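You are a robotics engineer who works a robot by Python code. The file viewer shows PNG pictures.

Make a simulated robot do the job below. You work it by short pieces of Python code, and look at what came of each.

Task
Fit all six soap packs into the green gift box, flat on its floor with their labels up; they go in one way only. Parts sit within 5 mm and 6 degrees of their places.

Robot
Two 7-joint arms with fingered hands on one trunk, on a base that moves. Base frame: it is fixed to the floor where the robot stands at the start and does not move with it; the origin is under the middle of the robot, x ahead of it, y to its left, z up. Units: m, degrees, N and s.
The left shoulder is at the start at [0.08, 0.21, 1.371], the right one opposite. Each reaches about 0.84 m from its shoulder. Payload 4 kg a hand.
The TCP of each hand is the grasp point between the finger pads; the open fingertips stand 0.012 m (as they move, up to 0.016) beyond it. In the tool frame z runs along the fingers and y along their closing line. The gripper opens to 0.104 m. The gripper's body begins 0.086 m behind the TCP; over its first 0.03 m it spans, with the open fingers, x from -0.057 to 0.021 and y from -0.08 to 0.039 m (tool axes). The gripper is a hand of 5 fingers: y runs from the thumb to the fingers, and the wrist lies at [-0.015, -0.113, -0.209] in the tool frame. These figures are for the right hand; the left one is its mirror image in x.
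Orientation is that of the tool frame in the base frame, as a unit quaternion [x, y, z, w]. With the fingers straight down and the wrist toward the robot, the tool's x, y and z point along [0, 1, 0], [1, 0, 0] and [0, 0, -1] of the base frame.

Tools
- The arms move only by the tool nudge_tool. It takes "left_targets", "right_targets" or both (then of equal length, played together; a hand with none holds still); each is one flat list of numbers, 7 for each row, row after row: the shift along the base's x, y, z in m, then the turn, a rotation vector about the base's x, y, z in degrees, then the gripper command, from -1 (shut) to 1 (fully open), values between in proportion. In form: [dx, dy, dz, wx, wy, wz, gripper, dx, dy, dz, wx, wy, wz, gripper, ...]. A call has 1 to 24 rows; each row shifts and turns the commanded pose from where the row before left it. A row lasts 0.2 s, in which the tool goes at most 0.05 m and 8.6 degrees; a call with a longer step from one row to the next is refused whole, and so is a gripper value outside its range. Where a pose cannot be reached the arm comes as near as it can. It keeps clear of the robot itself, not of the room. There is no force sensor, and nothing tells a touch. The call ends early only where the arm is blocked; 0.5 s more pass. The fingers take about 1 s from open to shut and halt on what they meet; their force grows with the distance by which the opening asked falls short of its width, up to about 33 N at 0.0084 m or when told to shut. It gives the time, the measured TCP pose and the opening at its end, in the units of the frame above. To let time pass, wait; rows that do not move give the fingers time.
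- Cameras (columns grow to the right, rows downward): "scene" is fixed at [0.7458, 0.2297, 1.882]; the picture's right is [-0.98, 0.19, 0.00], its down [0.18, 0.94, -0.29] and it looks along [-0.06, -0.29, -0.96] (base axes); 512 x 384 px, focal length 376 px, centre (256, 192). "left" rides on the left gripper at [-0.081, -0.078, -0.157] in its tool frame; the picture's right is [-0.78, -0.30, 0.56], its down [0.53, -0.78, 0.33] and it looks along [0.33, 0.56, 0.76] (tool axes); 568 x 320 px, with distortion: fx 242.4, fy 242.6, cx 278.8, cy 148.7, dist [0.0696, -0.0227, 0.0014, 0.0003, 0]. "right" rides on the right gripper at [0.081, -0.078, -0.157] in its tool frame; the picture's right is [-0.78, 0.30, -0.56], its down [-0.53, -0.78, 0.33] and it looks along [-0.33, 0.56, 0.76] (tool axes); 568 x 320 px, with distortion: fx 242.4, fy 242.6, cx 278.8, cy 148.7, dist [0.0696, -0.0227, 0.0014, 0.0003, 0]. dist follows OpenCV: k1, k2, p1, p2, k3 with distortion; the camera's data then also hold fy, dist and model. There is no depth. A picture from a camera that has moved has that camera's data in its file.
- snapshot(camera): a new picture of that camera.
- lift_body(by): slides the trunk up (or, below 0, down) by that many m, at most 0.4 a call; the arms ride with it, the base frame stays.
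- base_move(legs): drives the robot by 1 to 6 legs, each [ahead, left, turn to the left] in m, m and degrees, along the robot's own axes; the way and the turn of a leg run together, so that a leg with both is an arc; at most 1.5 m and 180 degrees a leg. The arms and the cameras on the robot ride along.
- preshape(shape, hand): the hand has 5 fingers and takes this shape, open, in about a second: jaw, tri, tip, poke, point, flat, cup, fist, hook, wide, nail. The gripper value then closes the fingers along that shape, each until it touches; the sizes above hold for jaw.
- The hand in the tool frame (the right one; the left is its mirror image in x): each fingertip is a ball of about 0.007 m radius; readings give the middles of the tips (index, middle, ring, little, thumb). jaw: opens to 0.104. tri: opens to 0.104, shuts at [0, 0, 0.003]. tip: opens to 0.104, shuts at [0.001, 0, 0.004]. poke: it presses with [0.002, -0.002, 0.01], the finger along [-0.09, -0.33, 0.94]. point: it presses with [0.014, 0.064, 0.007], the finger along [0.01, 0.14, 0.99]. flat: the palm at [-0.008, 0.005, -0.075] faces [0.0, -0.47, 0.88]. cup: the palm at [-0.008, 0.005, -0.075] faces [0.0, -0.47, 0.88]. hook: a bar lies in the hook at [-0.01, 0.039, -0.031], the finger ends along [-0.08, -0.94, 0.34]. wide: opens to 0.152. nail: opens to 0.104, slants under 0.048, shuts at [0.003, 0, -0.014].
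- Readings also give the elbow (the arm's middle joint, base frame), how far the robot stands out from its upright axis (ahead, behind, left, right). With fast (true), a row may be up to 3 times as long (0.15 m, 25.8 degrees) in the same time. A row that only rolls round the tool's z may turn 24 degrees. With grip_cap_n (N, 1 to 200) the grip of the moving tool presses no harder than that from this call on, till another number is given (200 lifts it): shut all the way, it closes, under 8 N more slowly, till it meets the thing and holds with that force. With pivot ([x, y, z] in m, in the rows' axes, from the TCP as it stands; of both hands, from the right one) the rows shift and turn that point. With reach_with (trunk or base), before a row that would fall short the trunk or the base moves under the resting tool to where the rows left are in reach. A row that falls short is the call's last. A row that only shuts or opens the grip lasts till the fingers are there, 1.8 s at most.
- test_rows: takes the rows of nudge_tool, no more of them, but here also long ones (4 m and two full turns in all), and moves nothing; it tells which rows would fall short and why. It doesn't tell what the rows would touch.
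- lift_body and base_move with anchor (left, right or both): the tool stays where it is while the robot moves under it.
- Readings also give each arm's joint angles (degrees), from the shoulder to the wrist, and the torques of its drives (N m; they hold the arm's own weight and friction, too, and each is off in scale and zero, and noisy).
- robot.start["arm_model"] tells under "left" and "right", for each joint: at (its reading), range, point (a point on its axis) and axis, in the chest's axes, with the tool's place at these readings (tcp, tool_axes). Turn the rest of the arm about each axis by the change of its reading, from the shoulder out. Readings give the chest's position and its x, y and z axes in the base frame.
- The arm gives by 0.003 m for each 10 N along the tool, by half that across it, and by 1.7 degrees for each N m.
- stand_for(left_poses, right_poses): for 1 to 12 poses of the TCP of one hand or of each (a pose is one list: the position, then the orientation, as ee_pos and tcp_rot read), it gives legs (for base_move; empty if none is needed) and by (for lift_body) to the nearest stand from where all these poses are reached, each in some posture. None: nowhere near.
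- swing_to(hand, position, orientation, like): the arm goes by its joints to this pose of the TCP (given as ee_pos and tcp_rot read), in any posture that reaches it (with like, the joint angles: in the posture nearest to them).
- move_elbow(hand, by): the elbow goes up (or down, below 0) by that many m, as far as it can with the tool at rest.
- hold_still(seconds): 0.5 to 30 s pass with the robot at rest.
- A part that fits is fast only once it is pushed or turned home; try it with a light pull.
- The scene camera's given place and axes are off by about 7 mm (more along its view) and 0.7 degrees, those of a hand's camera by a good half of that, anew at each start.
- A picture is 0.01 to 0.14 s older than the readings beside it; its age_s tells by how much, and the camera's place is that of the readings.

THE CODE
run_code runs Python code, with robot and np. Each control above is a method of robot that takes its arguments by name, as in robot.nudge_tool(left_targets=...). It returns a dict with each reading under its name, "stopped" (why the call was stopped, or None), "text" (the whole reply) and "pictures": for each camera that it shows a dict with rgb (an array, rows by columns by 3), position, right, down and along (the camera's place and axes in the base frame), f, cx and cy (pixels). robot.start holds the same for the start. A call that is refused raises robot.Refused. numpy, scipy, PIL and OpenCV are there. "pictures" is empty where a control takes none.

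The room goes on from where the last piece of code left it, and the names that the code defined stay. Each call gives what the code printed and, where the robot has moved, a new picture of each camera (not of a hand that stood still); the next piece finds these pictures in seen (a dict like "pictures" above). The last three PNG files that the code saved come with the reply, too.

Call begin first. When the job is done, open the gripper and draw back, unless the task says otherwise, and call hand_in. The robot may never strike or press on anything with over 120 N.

Request:
begin()

```text
The code runs in /workdir/runs/start0.
clock: 0.0
left_ee_pos: [0.5923, 0.0534, 1.0392]
left_tcp_rot: [0.707, 0.707, 0.0, 0.0]
left_gripper_width: 0.1034
left_shape: jaw
left_fingertips: [[-0.0053, 0.0581, 0.0035], [0.011, 0.0591, 0.0037], [0.0282, 0.0596, -0.0001], [0.0433, 0.0565, -0.0195], [-0.0003, -0.0597, 0.0022]]
left_joint angles: [-15.6, 34.6, -6.1, 78.9, -9.6, -78.6, 20.6]
left_joint torques: [-1.05, 12.05, -0.93, 5.79, -0.31, 0.54, 0.07]
left_elbow: [0.2309, 0.173, 1.1115]
right_ee_pos: [0.3893, -0.304, 1.1296]
right_tcp_rot: [0.708, 0.707, 0.0, -0.002]
right_gripper_width: 0.1036
right_shape: jaw
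right_fingertips: [[0.006, 0.0581, 0.0027], [-0.0116, 0.0586, 0.0042], [-0.0271, 0.0588, -0.0003], [-0.0434, 0.0569, -0.0186], [-0.0003, -0.0591, 0.0015]]
right_joint angles: [0.7, 20.4, 31.9, 128.8, 10.1, -114.5, -27.2]
right_joint torques: [-0.1, 6.27, -0.96, 3.28, 0.35, 0.76, 0.01]
right_elbow: [0.1686, -0.2016, 1.0827]
trunk travel left (down, up): [-0.746, 0.094]
robot x, y, heading: [-0.0012, -0.0009, 0.0]
stands out: [0.669, 0.27, 0.289, 0.367]
chest position: [0.0031, -0.0013, 1.3713]
chest axes: [[1.0, 0.0, -0.0024], [0.0, 1.0, 0.0005], [0.0024, -0.0005, 1.0]]
at 0 s; pictures: scene, right, left
```

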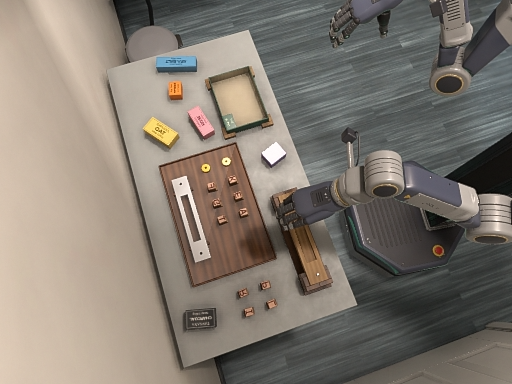

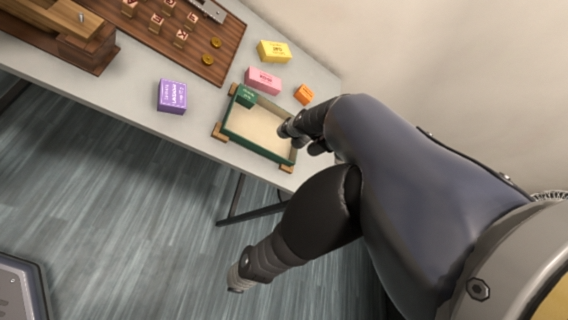

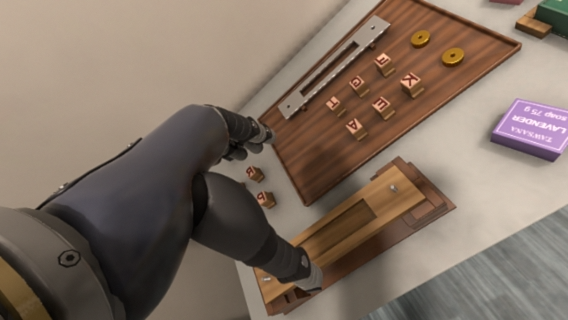

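```python
from PIL import Image
import cv2, json
P=robot.start['pictures']
for k,v in P.items():
    print(k,{a:(b if a!='rgb' else b.shape) for a,b in v.items()})
print({k:v for k,v in robot.start.items() if k not in('pictures','text')})
def up(img,box,s,name):
    im=Image.fromarray(img).crop(box); im=im.resize((im.width*s,im.height*s),Image.BICUBIC); im.save(name)
up(P['scene']['rgb'],(120,30,320,190),6,'a.png')
up(P['scene']['rgb'],(140,170,370,370),5,'b.png')
up(P['right']['rgb'],(130,20,350,190),6,'c.png')
```

```text
scene {'position': array([0.7458, 0.2297, 1.882 ]), 'right': array([-0.9815,  0.1913,  0.    ]), 'down': array([ 0.183 ,  0.9387, -0.2923]), 'along': array([-0.0559, -0.2869, -0.9563]), 'f': 375.9, 'cx': 256.0, 'cy': 192.0, 'age_s': 0.092, 'rgb': (384, 512, 3)}
right {'position': array([ 0.3094, -0.2237,  1.2883]), 'right': array([ 0.2954, -0.7782,  0.5542]), 'down': array([-0.7783, -0.5325, -0.3329]), 'along': array([ 0.5541, -0.3331, -0.7629]), 'f': 242.4, 'cx': 278.8, 'cy': 148.7, 'fy': 242.6, 'dist': array([ 0.0696, -0.0227,  0.0014,  0.0003,  0.    ]), 'model': 'radial', 'age_s': 0.046, 'rgb': (320, 568, 3)}
left {'position': array([ 0.5163, -0.028 ,  1.1976]), 'right': array([-0.2955, -0.7758, -0.5576]), 'down': array([-0.7779,  0.5342, -0.331 ]), 'along': array([ 0.5547,  0.336 , -0.7612]), 'f': 242.4, 'cx': 278.8, 'cy': 148.7, 'fy': 242.6, 'dist': array([ 0.0696, -0.0227,  0.0014,  0.0003,  0.    ]), 'model': 'radial', 'age_s': 0.048, 'rgb': (320, 568, 3)}
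{'stopped': None, 'clock': 0.0, 'left_ee_pos': [0.5923, 0.0534, 1.0392], 'left_tcp_rot': [0.707, 0.707, 0.0, 0.0], 'left_gripper_width': 0.1034, 'left_shape': 'jaw', 'left_fingertips': [[-0.0053, 0.0581, 0.0035], [0.011, 0.0591, 0.0037], [0.0282, 0.0596, -0.0001], [0.0433, 0.0565, -0.0195], [-0.0003, -0.0597, 0.0022]], 'left_joint angles': [-15.6, 34.6, -6.1, 78.9, -9.6, -78.6, 20.6], 'left_joint torques': [-1.05, 12.05, -0.93, 5.79, -0.31, 0.54, 0.07], 'left_elbow': [0.2309, 0.173, 1.1115], 'right_ee_pos': [0.3893, -0.304, 1.1296], 'right_tcp_rot': [0.708, 0.707, 0.0, -0.002], 'right_gripper_width': 0.1036, 'right_shape': 'jaw', 'right_fingertips': [[0.006, 0.0581, 0.0027], [-0.0116, 0.0586, 0.0042], [-0.0271, 0.0588, -0.0003], [-0.0434, 0.0569, -0.0186], [-0.0003, -0.0591, 0.0015]], 'right_joint angles': [0.7, 20.4, 31.9, 128.8, 10.1, -114.5, -27.2], 'right_joint torques': [-0.1, 6.27, -0.96, 3.28, 0.35, 0.76, 0.01], 'right_elbow': [0.1686, -0.2016, 1.0827], 'trunk travel left (down, up)': [-0.746, 0.094], 'robot x, y, heading': [-0.0012, -0.0009, 0.0], 'stands out': [0.669, 0.27, 0.289, 0.367], 'chest position': [0.0031, -0.0013, 1.3713], 'chest axes': [[1.0, 0.0, -0.0024], [0.0, 1.0, 0.0005], [0.0024, -0.0005, 1.0]], 'arm_model': {'left': {'at': [-15.56, 34.6, -6.1, 78.87, -9.59, -78.58, 20.63], 'range': [[-107.0, 107.0], [-66.0, 124.0], [-147.0, 147.0], [2.0, 147.0], [-164.0, 164.0], [-115.0, 115.0], [-172.0, 172.0]], 'point': [[0.0766, 0.2108, 0.0702], [0.0767, 0.2107, 0.0002], [0.1261, 0.197, -0.0738], [0.2263, 0.1713, -0.2577], [0.3001, 0.14, -0.2012], [0.4735, 0.0696, -0.1201], [0.5159, 0.0696, -0.1759]], 'axis': [[-0.0024, 0.0005, 1.0], [-0.2682, -0.9634, -0.0001], [-0.5491, 0.1527, 0.8217], [-0.3508, -0.9345, -0.0607], [-0.8503, 0.3451, -0.3974], [-0.2805, -0.936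, -0.2125], [-0.6048, 0.0005, 0.7964]], 'slides': [False, False, False, False, False, False, False], 'tcp': [0.5878, 0.0545, -0.3289], 'tool_axes': [[0.0, 1.0, -0.0006], [1.0, 0.0, 0.0038], [0.0038, -0.0006, -1.0]]}, 'right': {'at': [0.75, 20.37, 31.95, 128.81, 10.1, -114.47, -27.23], 'range': [[-107.0, 107.0], [-66.0, 124.0], [-147.0, 147.0], [2.0, 147.0], [-164.0, 164.0], [-115.0, 115.0], [-172.0, 172.0]], 'point': [[0.0766, -0.2092, 0.0704], [0.0767, -0.2093, 0.0004], [0.1082, -0.2097, -0.0839], [0.166, -0.2, -0.2865], [0.1886, -0.2332, -0.1971], [0.269, -0.3183, -0.03], [0.3113, -0.3182, -0.0858]], 'axis': [[0.0024, -0.0005, -1.0], [-0.0131, -0.9999, 0.0005], [0.3502, -0.0051, -0.9366], [-0.5067, -0.8421, -0.1849], [0.3943, -0.4171, 0.8189], [-0.3644, -0.889, -0.2773], [0.6046, 0.0007, -0.7965]], 'slides': [False, False, False, False, False, False, False], 'tcp': [0.3832, -0.3031, -0.2388], 'tool_axes': [[0.0, 1.0, 0.0008], [1.0, 0.0, 0.0035], [0.0035, 0.0008, -1.0]]}}}
at 0 s; pictures: a.png, b.png, c.png
```

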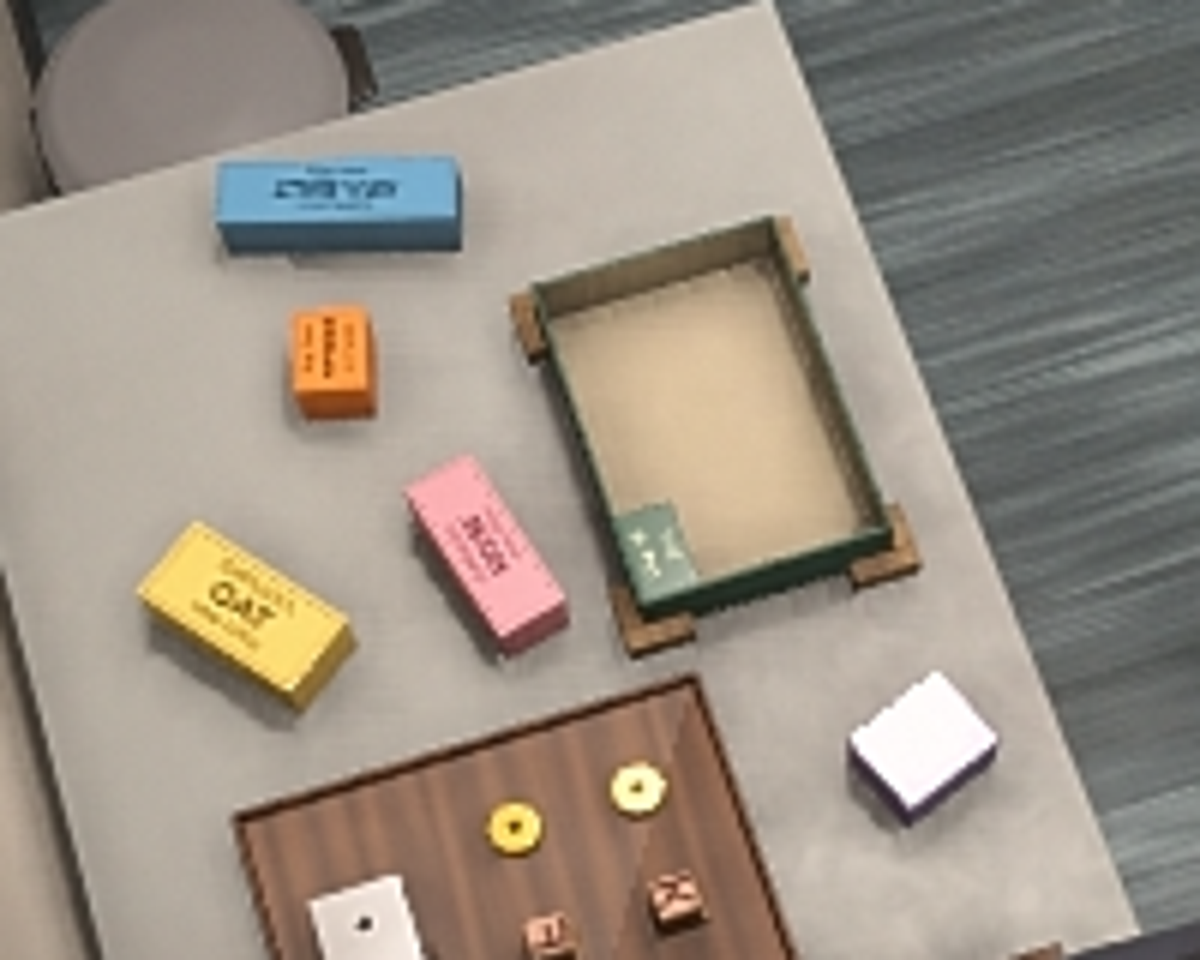

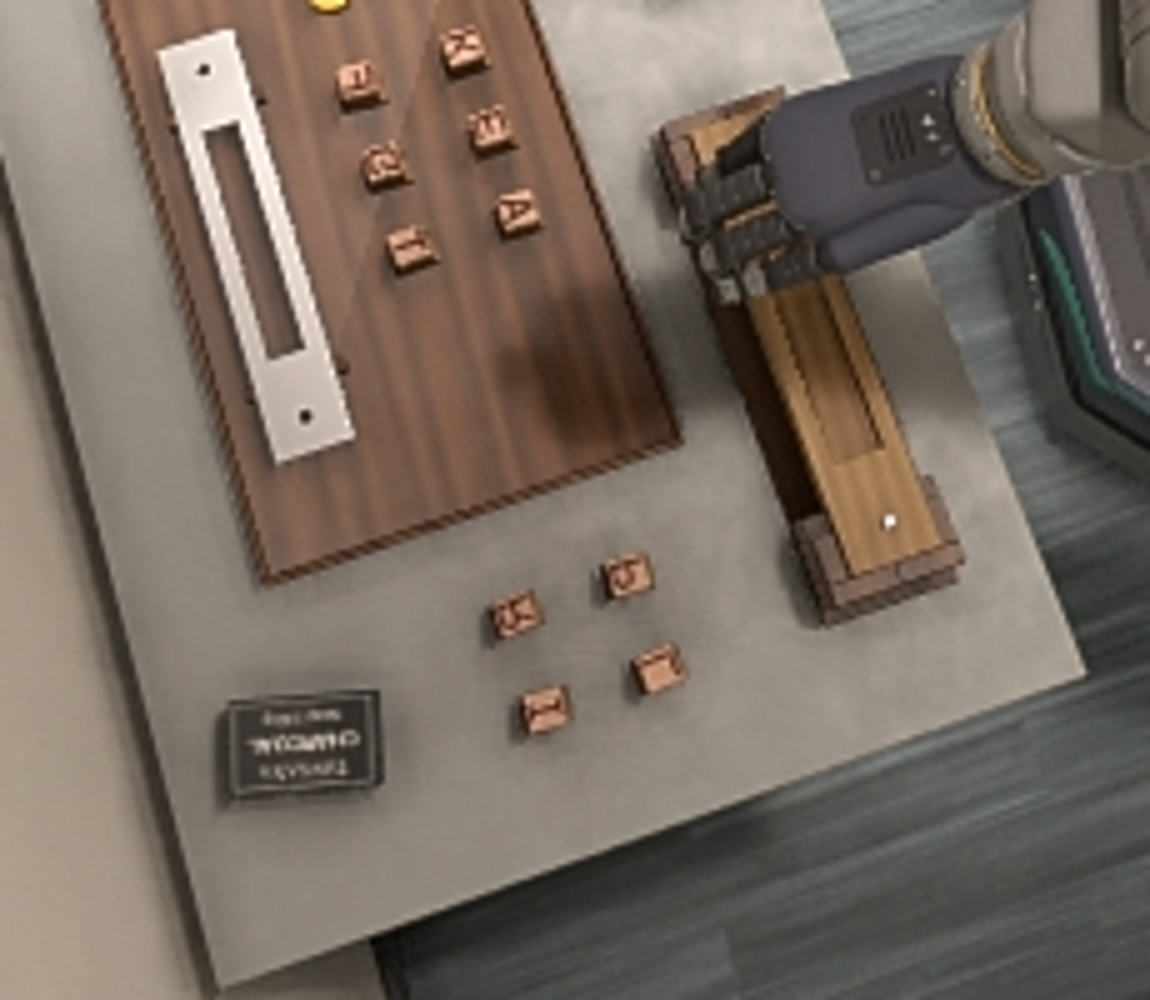

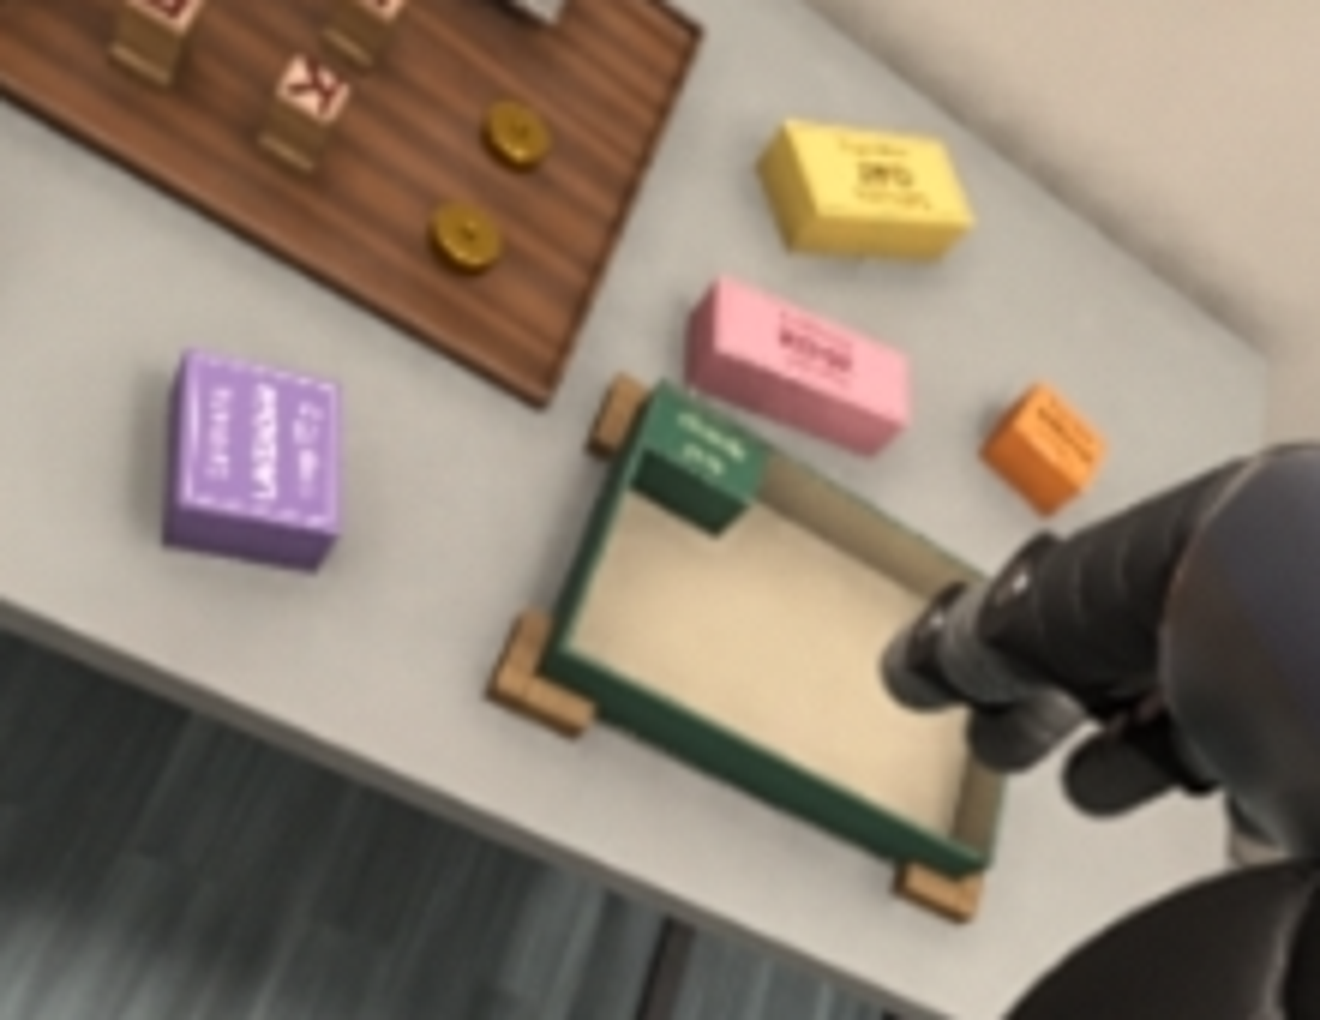

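```python
from scipy.spatial.transform import Rotation as Rot
def camR(c): 
    M=np.array([c['right'],c['down'],c['along']],float).T
    U,_,V=np.linalg.svd(M); return U@V
def Kd(c):
    K=np.array([[c['f'],0,c['cx']],[0,c.get('fy',c['f']),c['cy']],[0,0,1.]])
    return K,np.array(c.get('dist',np.zeros(5)),float)
def ray(c,uv):
    K,d=Kd(c)
    n=cv2.undistortPointsIter(np.array(uv,float).reshape(-1,1,2),K,d,None,None,(3,50,1e-9)).reshape(-1,2)
    v=np.c_[n,np.ones(len(n))]@camR(c).T
    return v/np.linalg.norm(v,axis=1)[:,None]
def onz(c,uv,z):
    v=ray(c,uv); p=np.array(c['position']); t=(z-p[2])/v[:,2]
    return p+v*t[:,None]
def proj(c,X):
    K,d=Kd(c); X=np.array(X,float).reshape(-1,3)
    Y=(X-c['position'])@camR(c)
    return cv2.projectPoints(Y,np.zeros(3),np.zeros(3),K,d)[0].reshape(-1,2)
def tri(obs):
    A=np.zeros((3,3));b=np.zeros(3)
    for c,uv in obs:
        v=ray(c,[uv])[0]; M=np.eye(3)-np.outer(v,v); A+=M; b+=M@c['position']
    X=np.linalg.solve(A,b)
    return X,[np.round(proj(c,X)[0]-uv,1) for c,uv in obs]
S=P['scene'];Rr=P['right'];L=P['left']
sa=lambda x,y:(120+x/6-.5,30+y/6-.5)
rc=lambda x,y:(130+x/6-.5,20+y/6-.5)
np.set_printoptions(precision=4,suppress=True,linewidth=150)
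print('tray corner',tri([(S,sa(697,678)),(Rr,rc(545,402)),(L,(521,45))]))
print('box corner top',tri([(S,sa(893,535)),(Rr,rc(548,655))]))
print('box corner top',tri([(S,sa(775,215)),(Rr,rc(990,862))]))
print('lav',tri([(S,sa(935,672)),(Rr,rc(337,530))]))
print('lav',tri([(S,sa(850,742)),(Rr,rc(190,350))]))
print('pink',tri([(S,sa(500,645)),(Rr,rc(722,280))]))
print('yellow',tri([(S,sa(292,692)),(Rr,rc(787,120))]))
print('table corner',tri([(S,(108,70)),(Rr,rc(1268,355))]))
print('nut',tri([(S,sa(637,788)),(Rr,rc(466,235)),(L,(453,55))]))
```

```text
tray corner (array([ 0.7109, -0.2392,  0.8194]), [array([2.3, 5.2]), array([4.6, 0.4]), array([ 6.2, -4.8])])
box corner top (array([ 0.5978, -0.2893,  0.8468]), [array([2.7, 4. ]), array([7.1, 0.1])])
box corner top (array([ 0.6262, -0.4832,  0.8502]), [array([1.4, 4.5]), array([5.7, 0.8])])
lav (array([ 0.5917, -0.2103,  0.851 ]), [array([3.2, 3.6]), array([ 7.8, -0. ])])
lav (array([ 0.6285, -0.1606,  0.861 ]), [array([8.7, 8.1]), array([19.8, -0.4])])
pink (array([ 0.8055, -0.2717,  0.8424]), [array([2. , 3.4]), array([4.5, 0.4])])
yellow (array([ 0.9097, -0.2609,  0.8493]), [array([2.3, 4. ]), array([4.8, 0.5])])
table corner (array([ 1.0764, -0.5741,  0.8221]), [array([1.3, 4.2]), array([3.7, 0.4])])
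nut (array([ 0.7495, -0.1813,  0.8282]), [array([2.9, 5.4]), array([4.9, 0.5]), array([ 4.8, -4.8])])
at 0 s; pictures: none, as the robot has not moved
```

```python
def ortho(c,z,x0,x1,y0,y1,res=0.0005,grid=0.05,name=None,ang=0,org=(0,0)):
    # picture: up = +x, left = +y  (in frame turned by ang about org)
    xs=np.arange(x1,x0,-res); ys=np.arange(y1,y0,-res)
    Xg,Yg=np.meshgrid(xs,ys,indexing='ij')
    a=np.radians(ang); Xw=org[0]+np.cos(a)*Xg-np.sin(a)*Yg; Yw=org[1]+np.sin(a)*Xg+np.cos(a)*Yg
    Pw=np.stack([Xw,Yw,np.full_like(Xw,z)],-1).reshape(-1,3)
    Y=(Pw-c['position'])@camR(c); K,d=Kd(c)
    x=Y[:,0]/Y[:,2];y=Y[:,1]/Y[:,2];r2=x*x+y*y
    f=1+d[0]*r2+d[1]*r2*r2
    u=K[0,0]*(x*f+2*d[2]*x*y+d[3]*(r2+2*x*x))+K[0,2]; v=K[1,1]*(y*f+d[2]*(r2+2*y*y)+2*d[3]*x*y)+K[1,2]
    u[(Y[:,2]<0)|(r2>2.5)]=-100
    im=cv2.remap(np.ascontiguousarray(c['rgb']),u.reshape(Xg.shape).astype('f4'),v.reshape(Xg.shape).astype('f4'),cv2.INTER_CUBIC)
    if grid:
        for gx in np.arange(np.ceil(x0/grid)*grid,x1,grid):
            r=int(round((x1-gx)/res)); cv2.line(im,(0,r),(12,r),(255,0,0),1); cv2.putText(im,'%.3f'%gx,(14,r+4),0,0.4,(255,0,0),1)
            for gy in np.arange(np.ceil(y0/grid)*grid,y1,grid):
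                q=int(round((y1-gy)/res)); cv2.drawMarker(im,(q,r),(255,0,0),cv2.MARKER_CROSS,6,1)
        for gy in np.arange(np.ceil(y0/grid)*grid,y1,grid):
            q=int(round((y1-gy)/res)); cv2.putText(im,'%.3f'%gy,(q-20,14),0,0.4,(255,0,0),1)
    if name: Image.fromarray(im).save(name)
    return im
ortho(S,0.85,0.45,1.15,-0.7,0.45,0.001,0.1,'a.png');
r=robot.test_rows(right_targets=[0.2,-0.05,0,0,0,0,1]); print(r['text'])
```

```text
every row is in reach
right fingertips at the last pose, as now bent (base frame): [[0.645, -0.348, 1.128], [0.646, -0.365, 1.127], [0.646, -0.382, 1.131], [0.644, -0.397, 1.15], [0.528, -0.354, 1.129]]
at 0 s; pictures: scene, a.png
```

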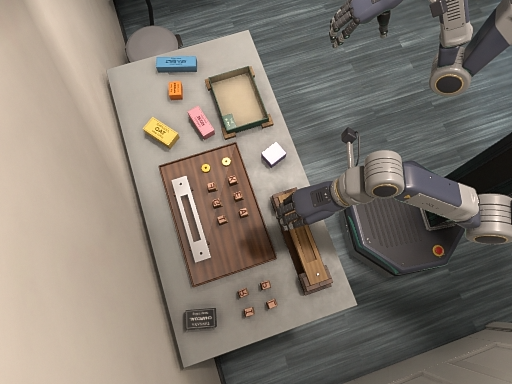

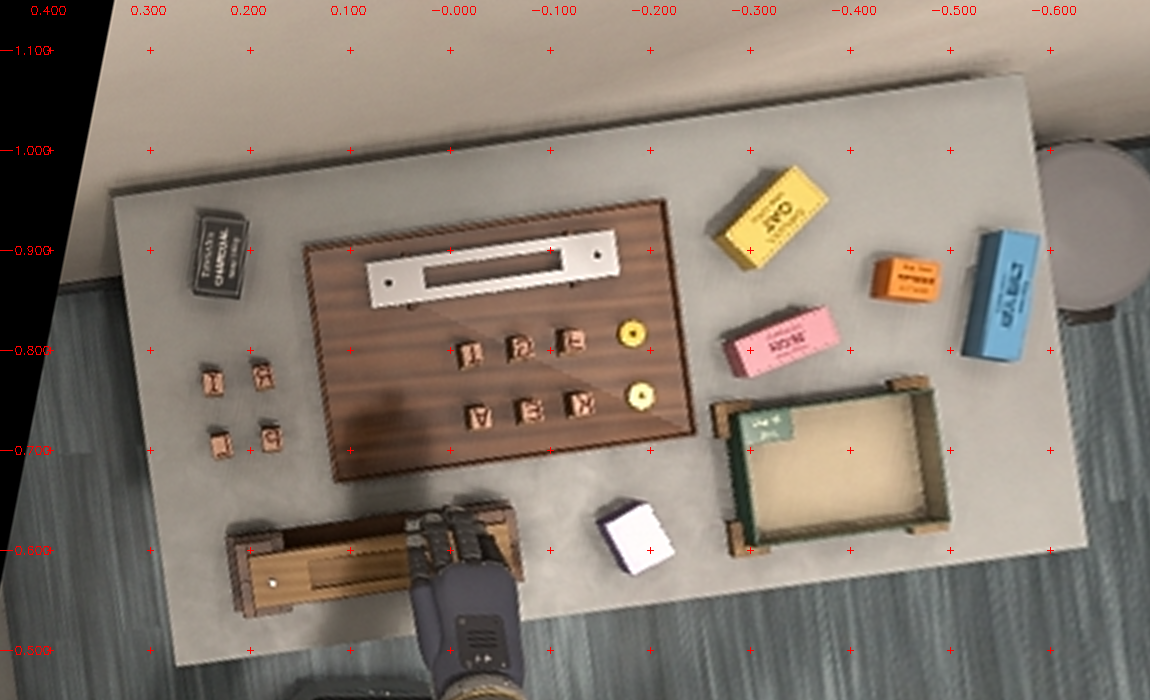

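```python
import time, pickle
ST=dict(robot.start)
G={'left':1.0,'right':1.0}
def upd(r):
    global ST
    ST={**ST,**{k:v for k,v in r.items() if k!='pictures'}}
    if r.get('stopped'): print('STOPPED:',r['stopped'])
    return r
def pose(h): return np.array(ST[h+'_ee_pos'],float),Rot.from_quat(ST[h+'_tcp_rot'])
R0=Rot.from_matrix(np.array([[0,1,0],[1,0,0],[0,0,-1.]]).T)
def Ryaw(a): return Rot.from_euler('z',a,degrees=True)*R0
def rows_to(p0,r0,p1,r1,g,step=0.04,astep=7.5):
    d=np.array(p1)-p0; w=(r1*r0.inv()).as_rotvec(degrees=True)
    n=max(1,int(np.ceil(max(np.linalg.norm(d)/step,np.linalg.norm(w)/astep))))
    return [list(d/n)+list(w/n)+[g]]*n
def send(h,rows,**kw):
    r=None
    for i in range(0,len(rows),24):
        r=upd(robot.nudge_tool(**{h+'_targets':[float(x) for row in rows[i:i+24] for x in row]},**kw))
        if r.get('stopped'): break
    return r
def goto(h,p=None,r=None,g=None,step=0.04,astep=7.5,test=True,**kw):
    p0,r0=pose(h)
    p=p0 if p is None else np.array(p,float); r=r0 if r is None else r
    if g is not None: G[h]=g
    rows=rows_to(p0,r0,p,r,G[h],step,astep)
    if test:
        t=robot.test_rows(**{h+'_targets':[float(x) for row in rows_to(p0,r0,p,r,G[h],0.08,15) for x in row]})
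        if 'every row is in reach' not in t['text']:
            print(t['text']); raise RuntimeError('not in reach')
    res=send(h,rows,**kw)
    p1,r1=pose(h)
    print(h,'at',p1,'err mm',np.round((p1-p)*1000,1),'deg',np.round((r1*r.inv()).as_rotvec(degrees=True),2),'w',ST[h+'_gripper_width'])
    return res
r=goto('left',[0.39,0.30,1.13],Ryaw(0))
print(r['text'])
r=upd(robot.base_move(legs=[[0.0,-0.34,7.5],[0.16,-0.02,0]])); print(r['text'])
```

```text
left at [0.3898 0.2992 1.1314] err mm [-0.2 -0.8  1.4] deg [ 0.08 -0.08 -0.16] w 0.1038
clock: 2.3
left_ee_pos: [0.3898, 0.2992, 1.1314]
left_tcp_rot: [0.708, 0.706, 0.001, 0.0]
left_gripper_width: 0.1038
left_shape: jaw
left_fingertips: [[-0.0053, 0.0581, 0.0035], [0.011, 0.0591, 0.0037], [0.0282, 0.0596, -0.0001], [0.0433, 0.0565, -0.0195], [-0.0003, -0.0597, 0.0022]]
left_joint angles: [16.0, 18.0, 13.4, 129.1, 14.7, -113.0, -20.2]
left_joint torques: [-1.44, 6.84, -1.42, 3.46, 0.18, 0.44, 0.12]
left_elbow: [0.1515, 0.2238, 1.0824]
right_ee_pos: [0.3869, -0.3023, 1.1304]
right_tcp_rot: [0.708, 0.707, 0.0, -0.002]
right_gripper_width: 0.1036
right_shape: jaw
right_fingertips: [[0.006, 0.0581, 0.0027], [-0.0116, 0.0586, 0.0042], [-0.0271, 0.0588, -0.0003], [-0.0434, 0.0569, -0.0186], [-0.0003, -0.0591, 0.0015]]
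right_joint angles: [0.7, 20.4, 31.9, 128.6, 10.0, -114.4, -27.2]
right_joint torques: [-0.19, 6.36, -1.05, 3.18, 0.26, 0.82, 0.02]
right_elbow: [0.1686, -0.2016, 1.0827]
left joints allow a turn about the tool's z of: [210.0, -240.0]
trunk travel left (down, up): [-0.746, 0.094]
robot x, y, heading: [-0.0012, -0.0009, 0.0]
stands out: [0.465, 0.27, 0.361, 0.366]
chest position: [0.0022, 0.0006, 1.3713]
chest axes: [[1.0, 0.0, -0.0016], [0.0, 1.0, -0.0004], [0.0016, 0.0004, 1.0]]
clock: 5.6
left_ee_pos: [0.5336, 0.0103, 1.1295]
left_tcp_rot: [0.656, 0.754, -0.002, -0.001]
left_gripper_width: 0.1038
left_shape: jaw
left_fingertips: [[-0.0053, 0.0581, 0.0035], [0.011, 0.0591, 0.0037], [0.0282, 0.0596, -0.0001], [0.0433, 0.0565, -0.0195], [-0.0003, -0.0597, 0.0022]]
left_joint angles: [16.2, 18.0, 13.5, 129.6, 14.8, -113.6, -20.2]
left_joint torques: [-0.53, 5.33, -0.73, 4.0, 0.31, 0.39, 0.01]
left_elbow: [0.307, -0.0954, 1.081]
right_ee_pos: [0.6156, -0.585, 1.1293]
right_tcp_rot: [0.657, 0.754, -0.001, -0.002]
right_gripper_width: 0.1036
right_shape: jaw
right_fingertips: [[0.006, 0.0581, 0.0027], [-0.0116, 0.0586, 0.0042], [-0.0271, 0.0588, -0.0003], [-0.0434, 0.0569, -0.0186], [-0.0003, -0.0591, 0.0015]]
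right_joint angles: [0.9, 20.3, 32.1, 129.2, 10.3, -114.8, -27.3]
right_joint torques: [0.41, 5.23, -0.59, 3.75, 0.4, 0.62, -0.04]
right_elbow: [0.3812, -0.5132, 1.0819]
trunk travel left (down, up): [-0.746, 0.094]
robot x, y, heading: [0.1886, -0.3347, 7.9]
stands out: [0.469, 0.27, 0.361, 0.367]
chest position: [0.1966, -0.3377, 1.3726]
chest axes: [[0.9905, 0.1375, -0.0072], [-0.1375, 0.9905, 0.0001], [0.0071, 0.0008, 1.0]]
at 6 s; pictures: scene, right, left
```

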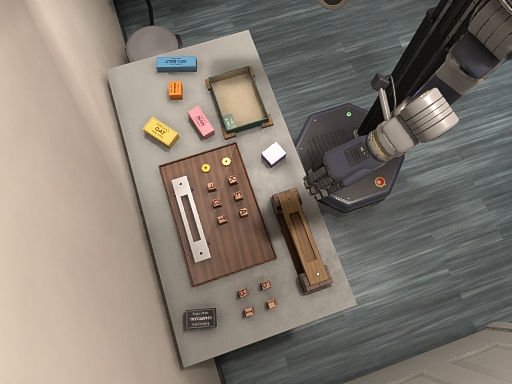

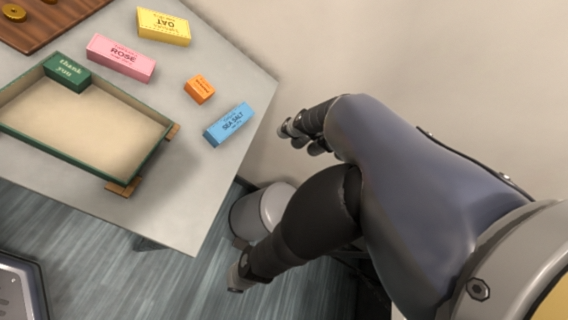

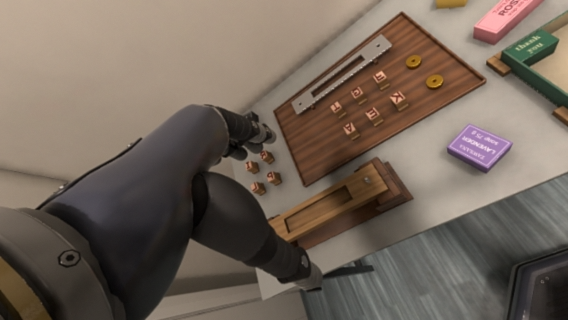

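```python
VIEWS=[]
def snap(h,tag='',save=None):
    r=upd(robot.snapshot(camera=h)); c=dict(r['pictures'][h]); c['cam']=h; c['tag']=tag
    if h!='scene': c['tcp']=pose(h)
    c['base']=ST['robot x, y, heading']; c['id']=len(VIEWS)
    VIEWS.append(c)
    if save: Image.fromarray(c['rgb']).save(save)
    return c
def sheet(cs,name,cols=2,s=1):
    ims=[cv2.resize(c['rgb'],None,fx=s,fy=s,interpolation=cv2.INTER_CUBIC) for c in cs]
    h=max(i.shape[0] for i in ims);w=max(i.shape[1] for i in ims)
    out=np.zeros((h*((len(ims)+cols-1)//cols),w*cols,3),'u1')
    for k,i in enumerate(ims):
        cv2.putText(i,str(cs[k].get('id','')),(i.shape[1]-50,25),0,0.8,(255,0,0),2)
        out[k//cols*h:k//cols*h+i.shape[0],k%cols*w:k%cols*w+i.shape[1]]=i
    Image.fromarray(out).save(name)
CAMT={'right':np.array([0.081,-0.078,-0.157]),'left':np.array([-0.081,-0.078,-0.157])}
CAMR={h:pose(h)[1].inv().as_matrix()@camR(seen[h]) for h in('left','right')}
def lookpose(h,target,dist,rot,uv=None):
    if uv is None: uv=(140,140) if h=='right' else (420,140)
    d=rot.apply(CAMR[h]@np.array([(uv[0]-278.8)/242.4,(uv[1]-148.7)/242.4,1])); d/=np.linalg.norm(d)
    return np.array(target)-d*dist-rot.apply(CAMT[h])
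def Rt(yaw,pitch=0,roll=0): # pitch>0: fingers swing toward the wrist side
    return Rot.from_euler('z',yaw,degrees=True)*Rot.from_euler('yx',[pitch,roll],degrees=True)*R0
snap('scene'); snap('right'); snap('left')
box=np.array([0.685,-0.39,0.83])
for yaw,pi,ro,d in[(7,0,0,0.33),(7,15,0,0.30),(40,10,0,0.32),(70,10,0,0.32),(-20,0,0,0.32)]:
    rot=Rt(yaw,pi,ro); p=lookpose('right',box,d,rot); print(p)
    try:
        goto('right',p,rot); robot.hold_still(seconds=0.5); snap('right')
    except RuntimeError as e: print(e)
sheet(VIEWS[3:],'a.png')
```

```text
[ 0.6596 -0.5119  0.9789]
right at [ 0.6581 -0.5132  0.9833] err mm [-1.5 -1.3  4.4] deg [-0.15 -0.17  0.06] w 0.1039
[ 0.7019 -0.5033  0.9546]
right at [ 0.6997 -0.5022  0.9517] err mm [-2.2  1.1 -2.9] deg [ 0.16  0.24 -0.07] w 0.1039
[ 0.7511 -0.487   0.9739]
right at [ 0.7511 -0.4882  0.972 ] err mm [ 0.  -1.2 -1.9] deg [ 0.15 -0.2  -0.25] w 0.1039
[ 0.7907 -0.441   0.9739]
right at [ 0.791  -0.4413  0.9747] err mm [ 0.3 -0.3  0.8] deg [-0.03 -0.09  0.48] w 0.1039
[ 0.6107 -0.4873  0.9697]
right at [ 0.6103 -0.4872  0.9712] err mm [-0.4  0.1  1.5] deg [-0.09 -0.07 -0.2 ] w 0.1039
at 18 s; pictures: scene, right, left, a.png
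```

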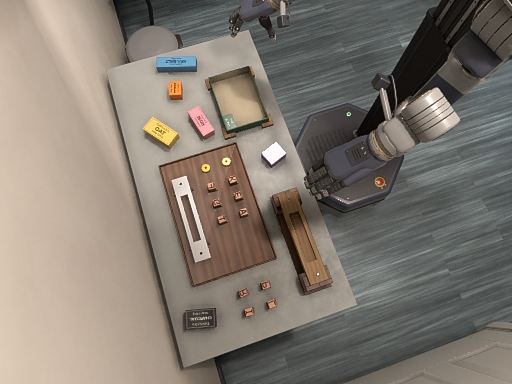

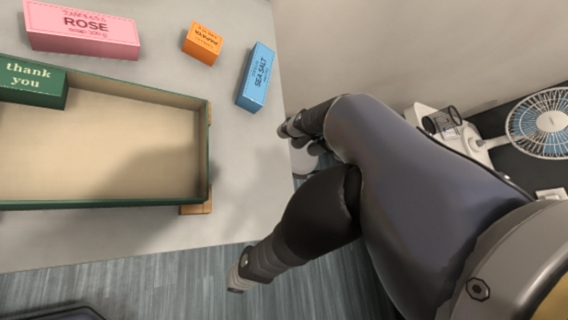

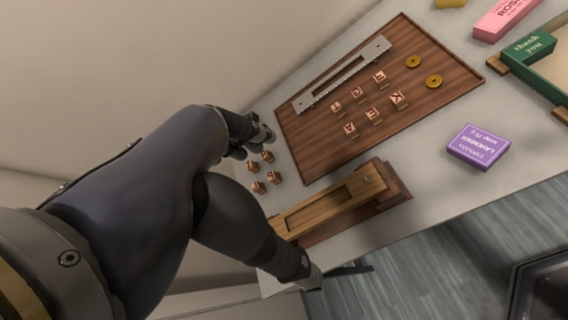

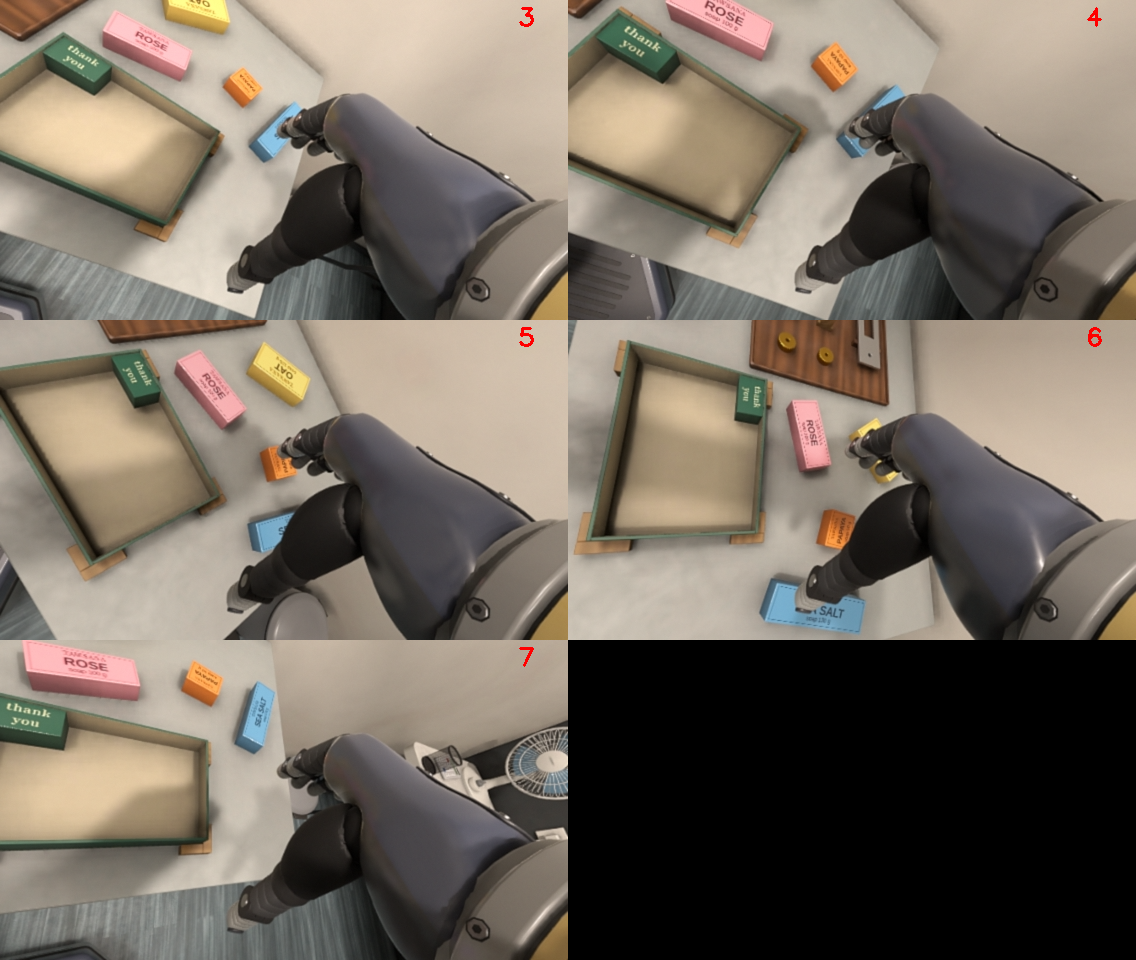

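```python
n0=len(VIEWS)
for tgt,yaw,pi,ro,d in[((0.84,-0.42,0.84),7,10,0,0.33),((0.84,-0.50,0.84),7,10,0,0.30),((0.86,-0.33,0.84),30,10,0,0.30),((0.84,-0.47,0.84),60,0,0,0.32),((0.68,-0.26,0.84),30,10,0,0.32),((0.66,-0.22,0.84),70,0,0,0.32),((0.68,-0.33,0.84),0,10,0,0.33),((0.70,-0.36,0.84),7,0,-20,0.36)]:
    rot=Rt(yaw,pi,ro); p=lookpose('right',tgt,d,rot); print(p)
    try:
        goto('right',p,rot); upd(robot.hold_still(seconds=0.5)); snap('right')
    except RuntimeError as e: print(e)
sheet(VIEWS[n0:],'a.png')
```

```text
[ 0.8408 -0.5387  0.9936]
right at [ 0.8417 -0.5366  0.9911] err mm [ 0.9  2.1 -2.5] deg [ 0.01  0.49 -0.01] w 0.1039
[ 0.8461 -0.6147  0.9644]
right at [ 0.8448 -0.6158  0.9654] err mm [-1.3 -1.1  1. ] deg [ 0.31 -0.22  0.14] w 0.1039
[ 0.9104 -0.4332  0.9644]
right at [ 0.9097 -0.4332  0.9642] err mm [-0.7 -0.  -0.2] deg [-0.17 -0.14 -0.37] w 0.1039
[ 0.9229 -0.56    0.9797]
right hand would fall short: row 2, 3 (row 2: joint 4 at its end (1 is at the shoulder); short by 0.006 m and 1.0 degrees; the last pose is in reach with the trunk moved by -0.15 m; with reach_with the robot looks for a place from which the rows are in reach)
right fingertips at the last pose, as now bent (base frame): [[0.947, -0.507, 0.977], [0.962, -0.514, 0.976], [0.977, -0.523, 0.98], [0.989, -0.532, 0.999], [0.894, -0.612, 0.978]]
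not in reach
[ 0.7282 -0.367   0.9839]
right at [ 0.7296 -0.3669  0.9847] err mm [1.4 0.1 0.8] deg [-0.21 -0.05  0.46] w 0.1039
[ 0.7573 -0.2943  0.9797]
right at [ 0.7544 -0.2955  0.9782] err mm [-2.9 -1.2 -1.5] deg [0.31 0.41 0.3 ] w 0.1039
[ 0.6664 -0.4479  0.9936]
right at [ 0.6678 -0.4472  0.9933] err mm [ 1.4  0.7 -0.3] deg [-0.43  0.15 -0.29] w 0.1039
[ 0.6561 -0.4193  1.0475]
right at [ 0.6573 -0.4176  1.0466] err mm [ 1.2  1.7 -0.9] deg [-0.15  0.    0.08] w 0.1039
at 34 s; pictures: scene, right, a.png
```

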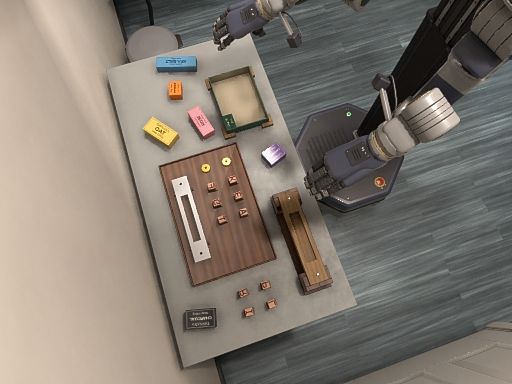

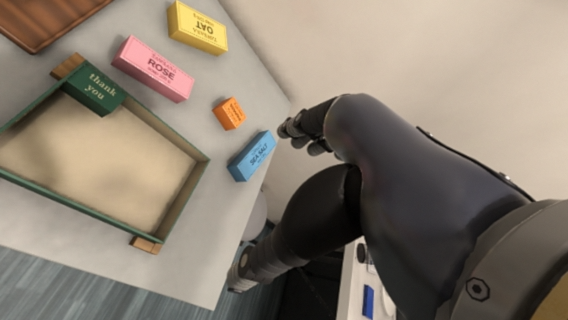

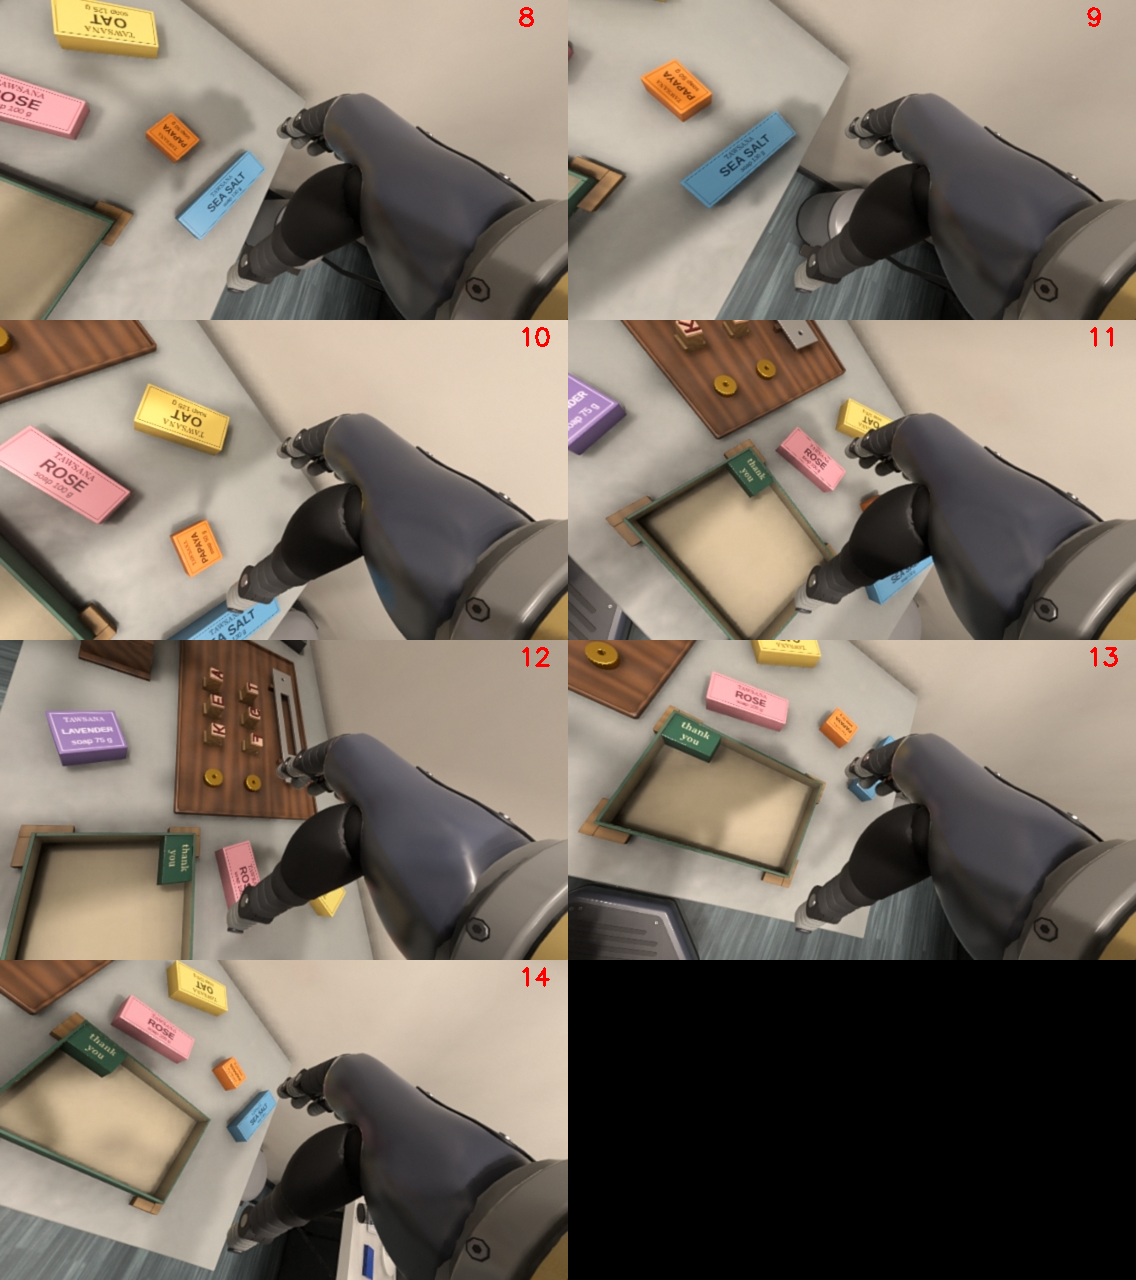

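```python
from scipy.optimize import least_squares
def corr(c,he,dv=None):
    R=camR(c); p=np.array(c['position'])+R@he[:3]; R=R@Rot.from_rotvec(he[3:6]).as_matrix()
    if dv is not None:
        piv=c['tcp'][0] if 'tcp' in c else p
        Q=Rot.from_rotvec(dv[3:]).as_matrix(); p=piv+Q@(p-piv)+dv[:3]; R=Q@R
    d=dict(c); d['position']=p; d['right'],d['down'],d['along']=R.T; return d
obs={'A':{6:(61,21),13:(30,184),12:(29,192),11:(61,200)},'B':{6:(18,220),13:(223,237),3:(166,227),5:(95,243),14:(163,244),7:(210,203),4:(172,234),1:(128,187)},
'C':{6:(194,215),13:(255,141),3:(221,133),5:(220,175),14:(210,160),7:(209,101),4:(233,127),1:(176,123),8:(118,219)},'D':{6:(200,59),13:(104,71),3:(61,33),5:(141,30),14:(84,59),12:(194,193),11:(180,126)}}
X0=np.array([tri([(VIEWS[i],np.array(uv)) for i,uv in o.items()])[0] for o in obs.values()]);print(X0)
def f(x):
    r=[]
    for k,o in enumerate(obs.values()):
        for i,uv in o.items(): r+=list(proj(corr(VIEWS[i],x[:6]),x[6+3*k:9+3*k])[0]-uv)
    return np.r_[r,x[:3]/0.004,x[3:6]/0.008]
s=least_squares(f,np.r_[np.zeros(6),X0.ravel()],loss='soft_l1')
print(s.x[:3],np.degrees(s.x[3:6]));print(s.x[6:].reshape(-1,3));print(np.round(s.fun,1))
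HE={'right':s.x[:6].copy(),'left':np.zeros(6),'scene':np.zeros(6)}
ims=[ortho(corr(VIEWS[i],HE['right']),0.85,0.55,1.02,-0.62,-0.12,0.0007,0.05) for i in(8,10,12,13)]
Image.fromarray(np.vstack([np.hstack(ims[:2]),np.hstack(ims[2:])])).save('a.png')
```

```text
[[ 0.5972 -0.2874  0.8426]
 [ 0.6241 -0.479   0.8327]
 [ 0.7626 -0.4596  0.8322]
 [ 0.7303 -0.2637  0.8363]]
[0.0017 0.0051 0.0064] [ 0.3812  0.0498 -0.0169]
[[ 0.6006 -0.2903  0.8361]
 [ 0.6271 -0.4836  0.8289]
 [ 0.764  -0.4642  0.8296]
 [ 0.7337 -0.267   0.8317]]
[-0.3  0.  -0.2 -0.6  1.7  2.7 -3.7  0.3  3.3  0.5 -1.7  1.1  2.  -0.6 -0.6  1.4 -0.6  0.2 -0.1 -2.7 -0.8  1.6 -0.1 -1.2 -2.8 -2.3  0.2  2.6 -0.3
 -0.2  1.9 -0.2 -0.2 -0.7  0.1 -0.2  2.1  1.  -0.5  0.2  0.2 -0.6 -1.3 -0.4  1.1 -0.1  0.8  0.9  0.  -1.2 -0.5  0.5  0.  -1.7  0.6 -0.5  0.4  1.3
  1.6  0.8  0.1 -0. ]
at 34 s; pictures: a.png
```

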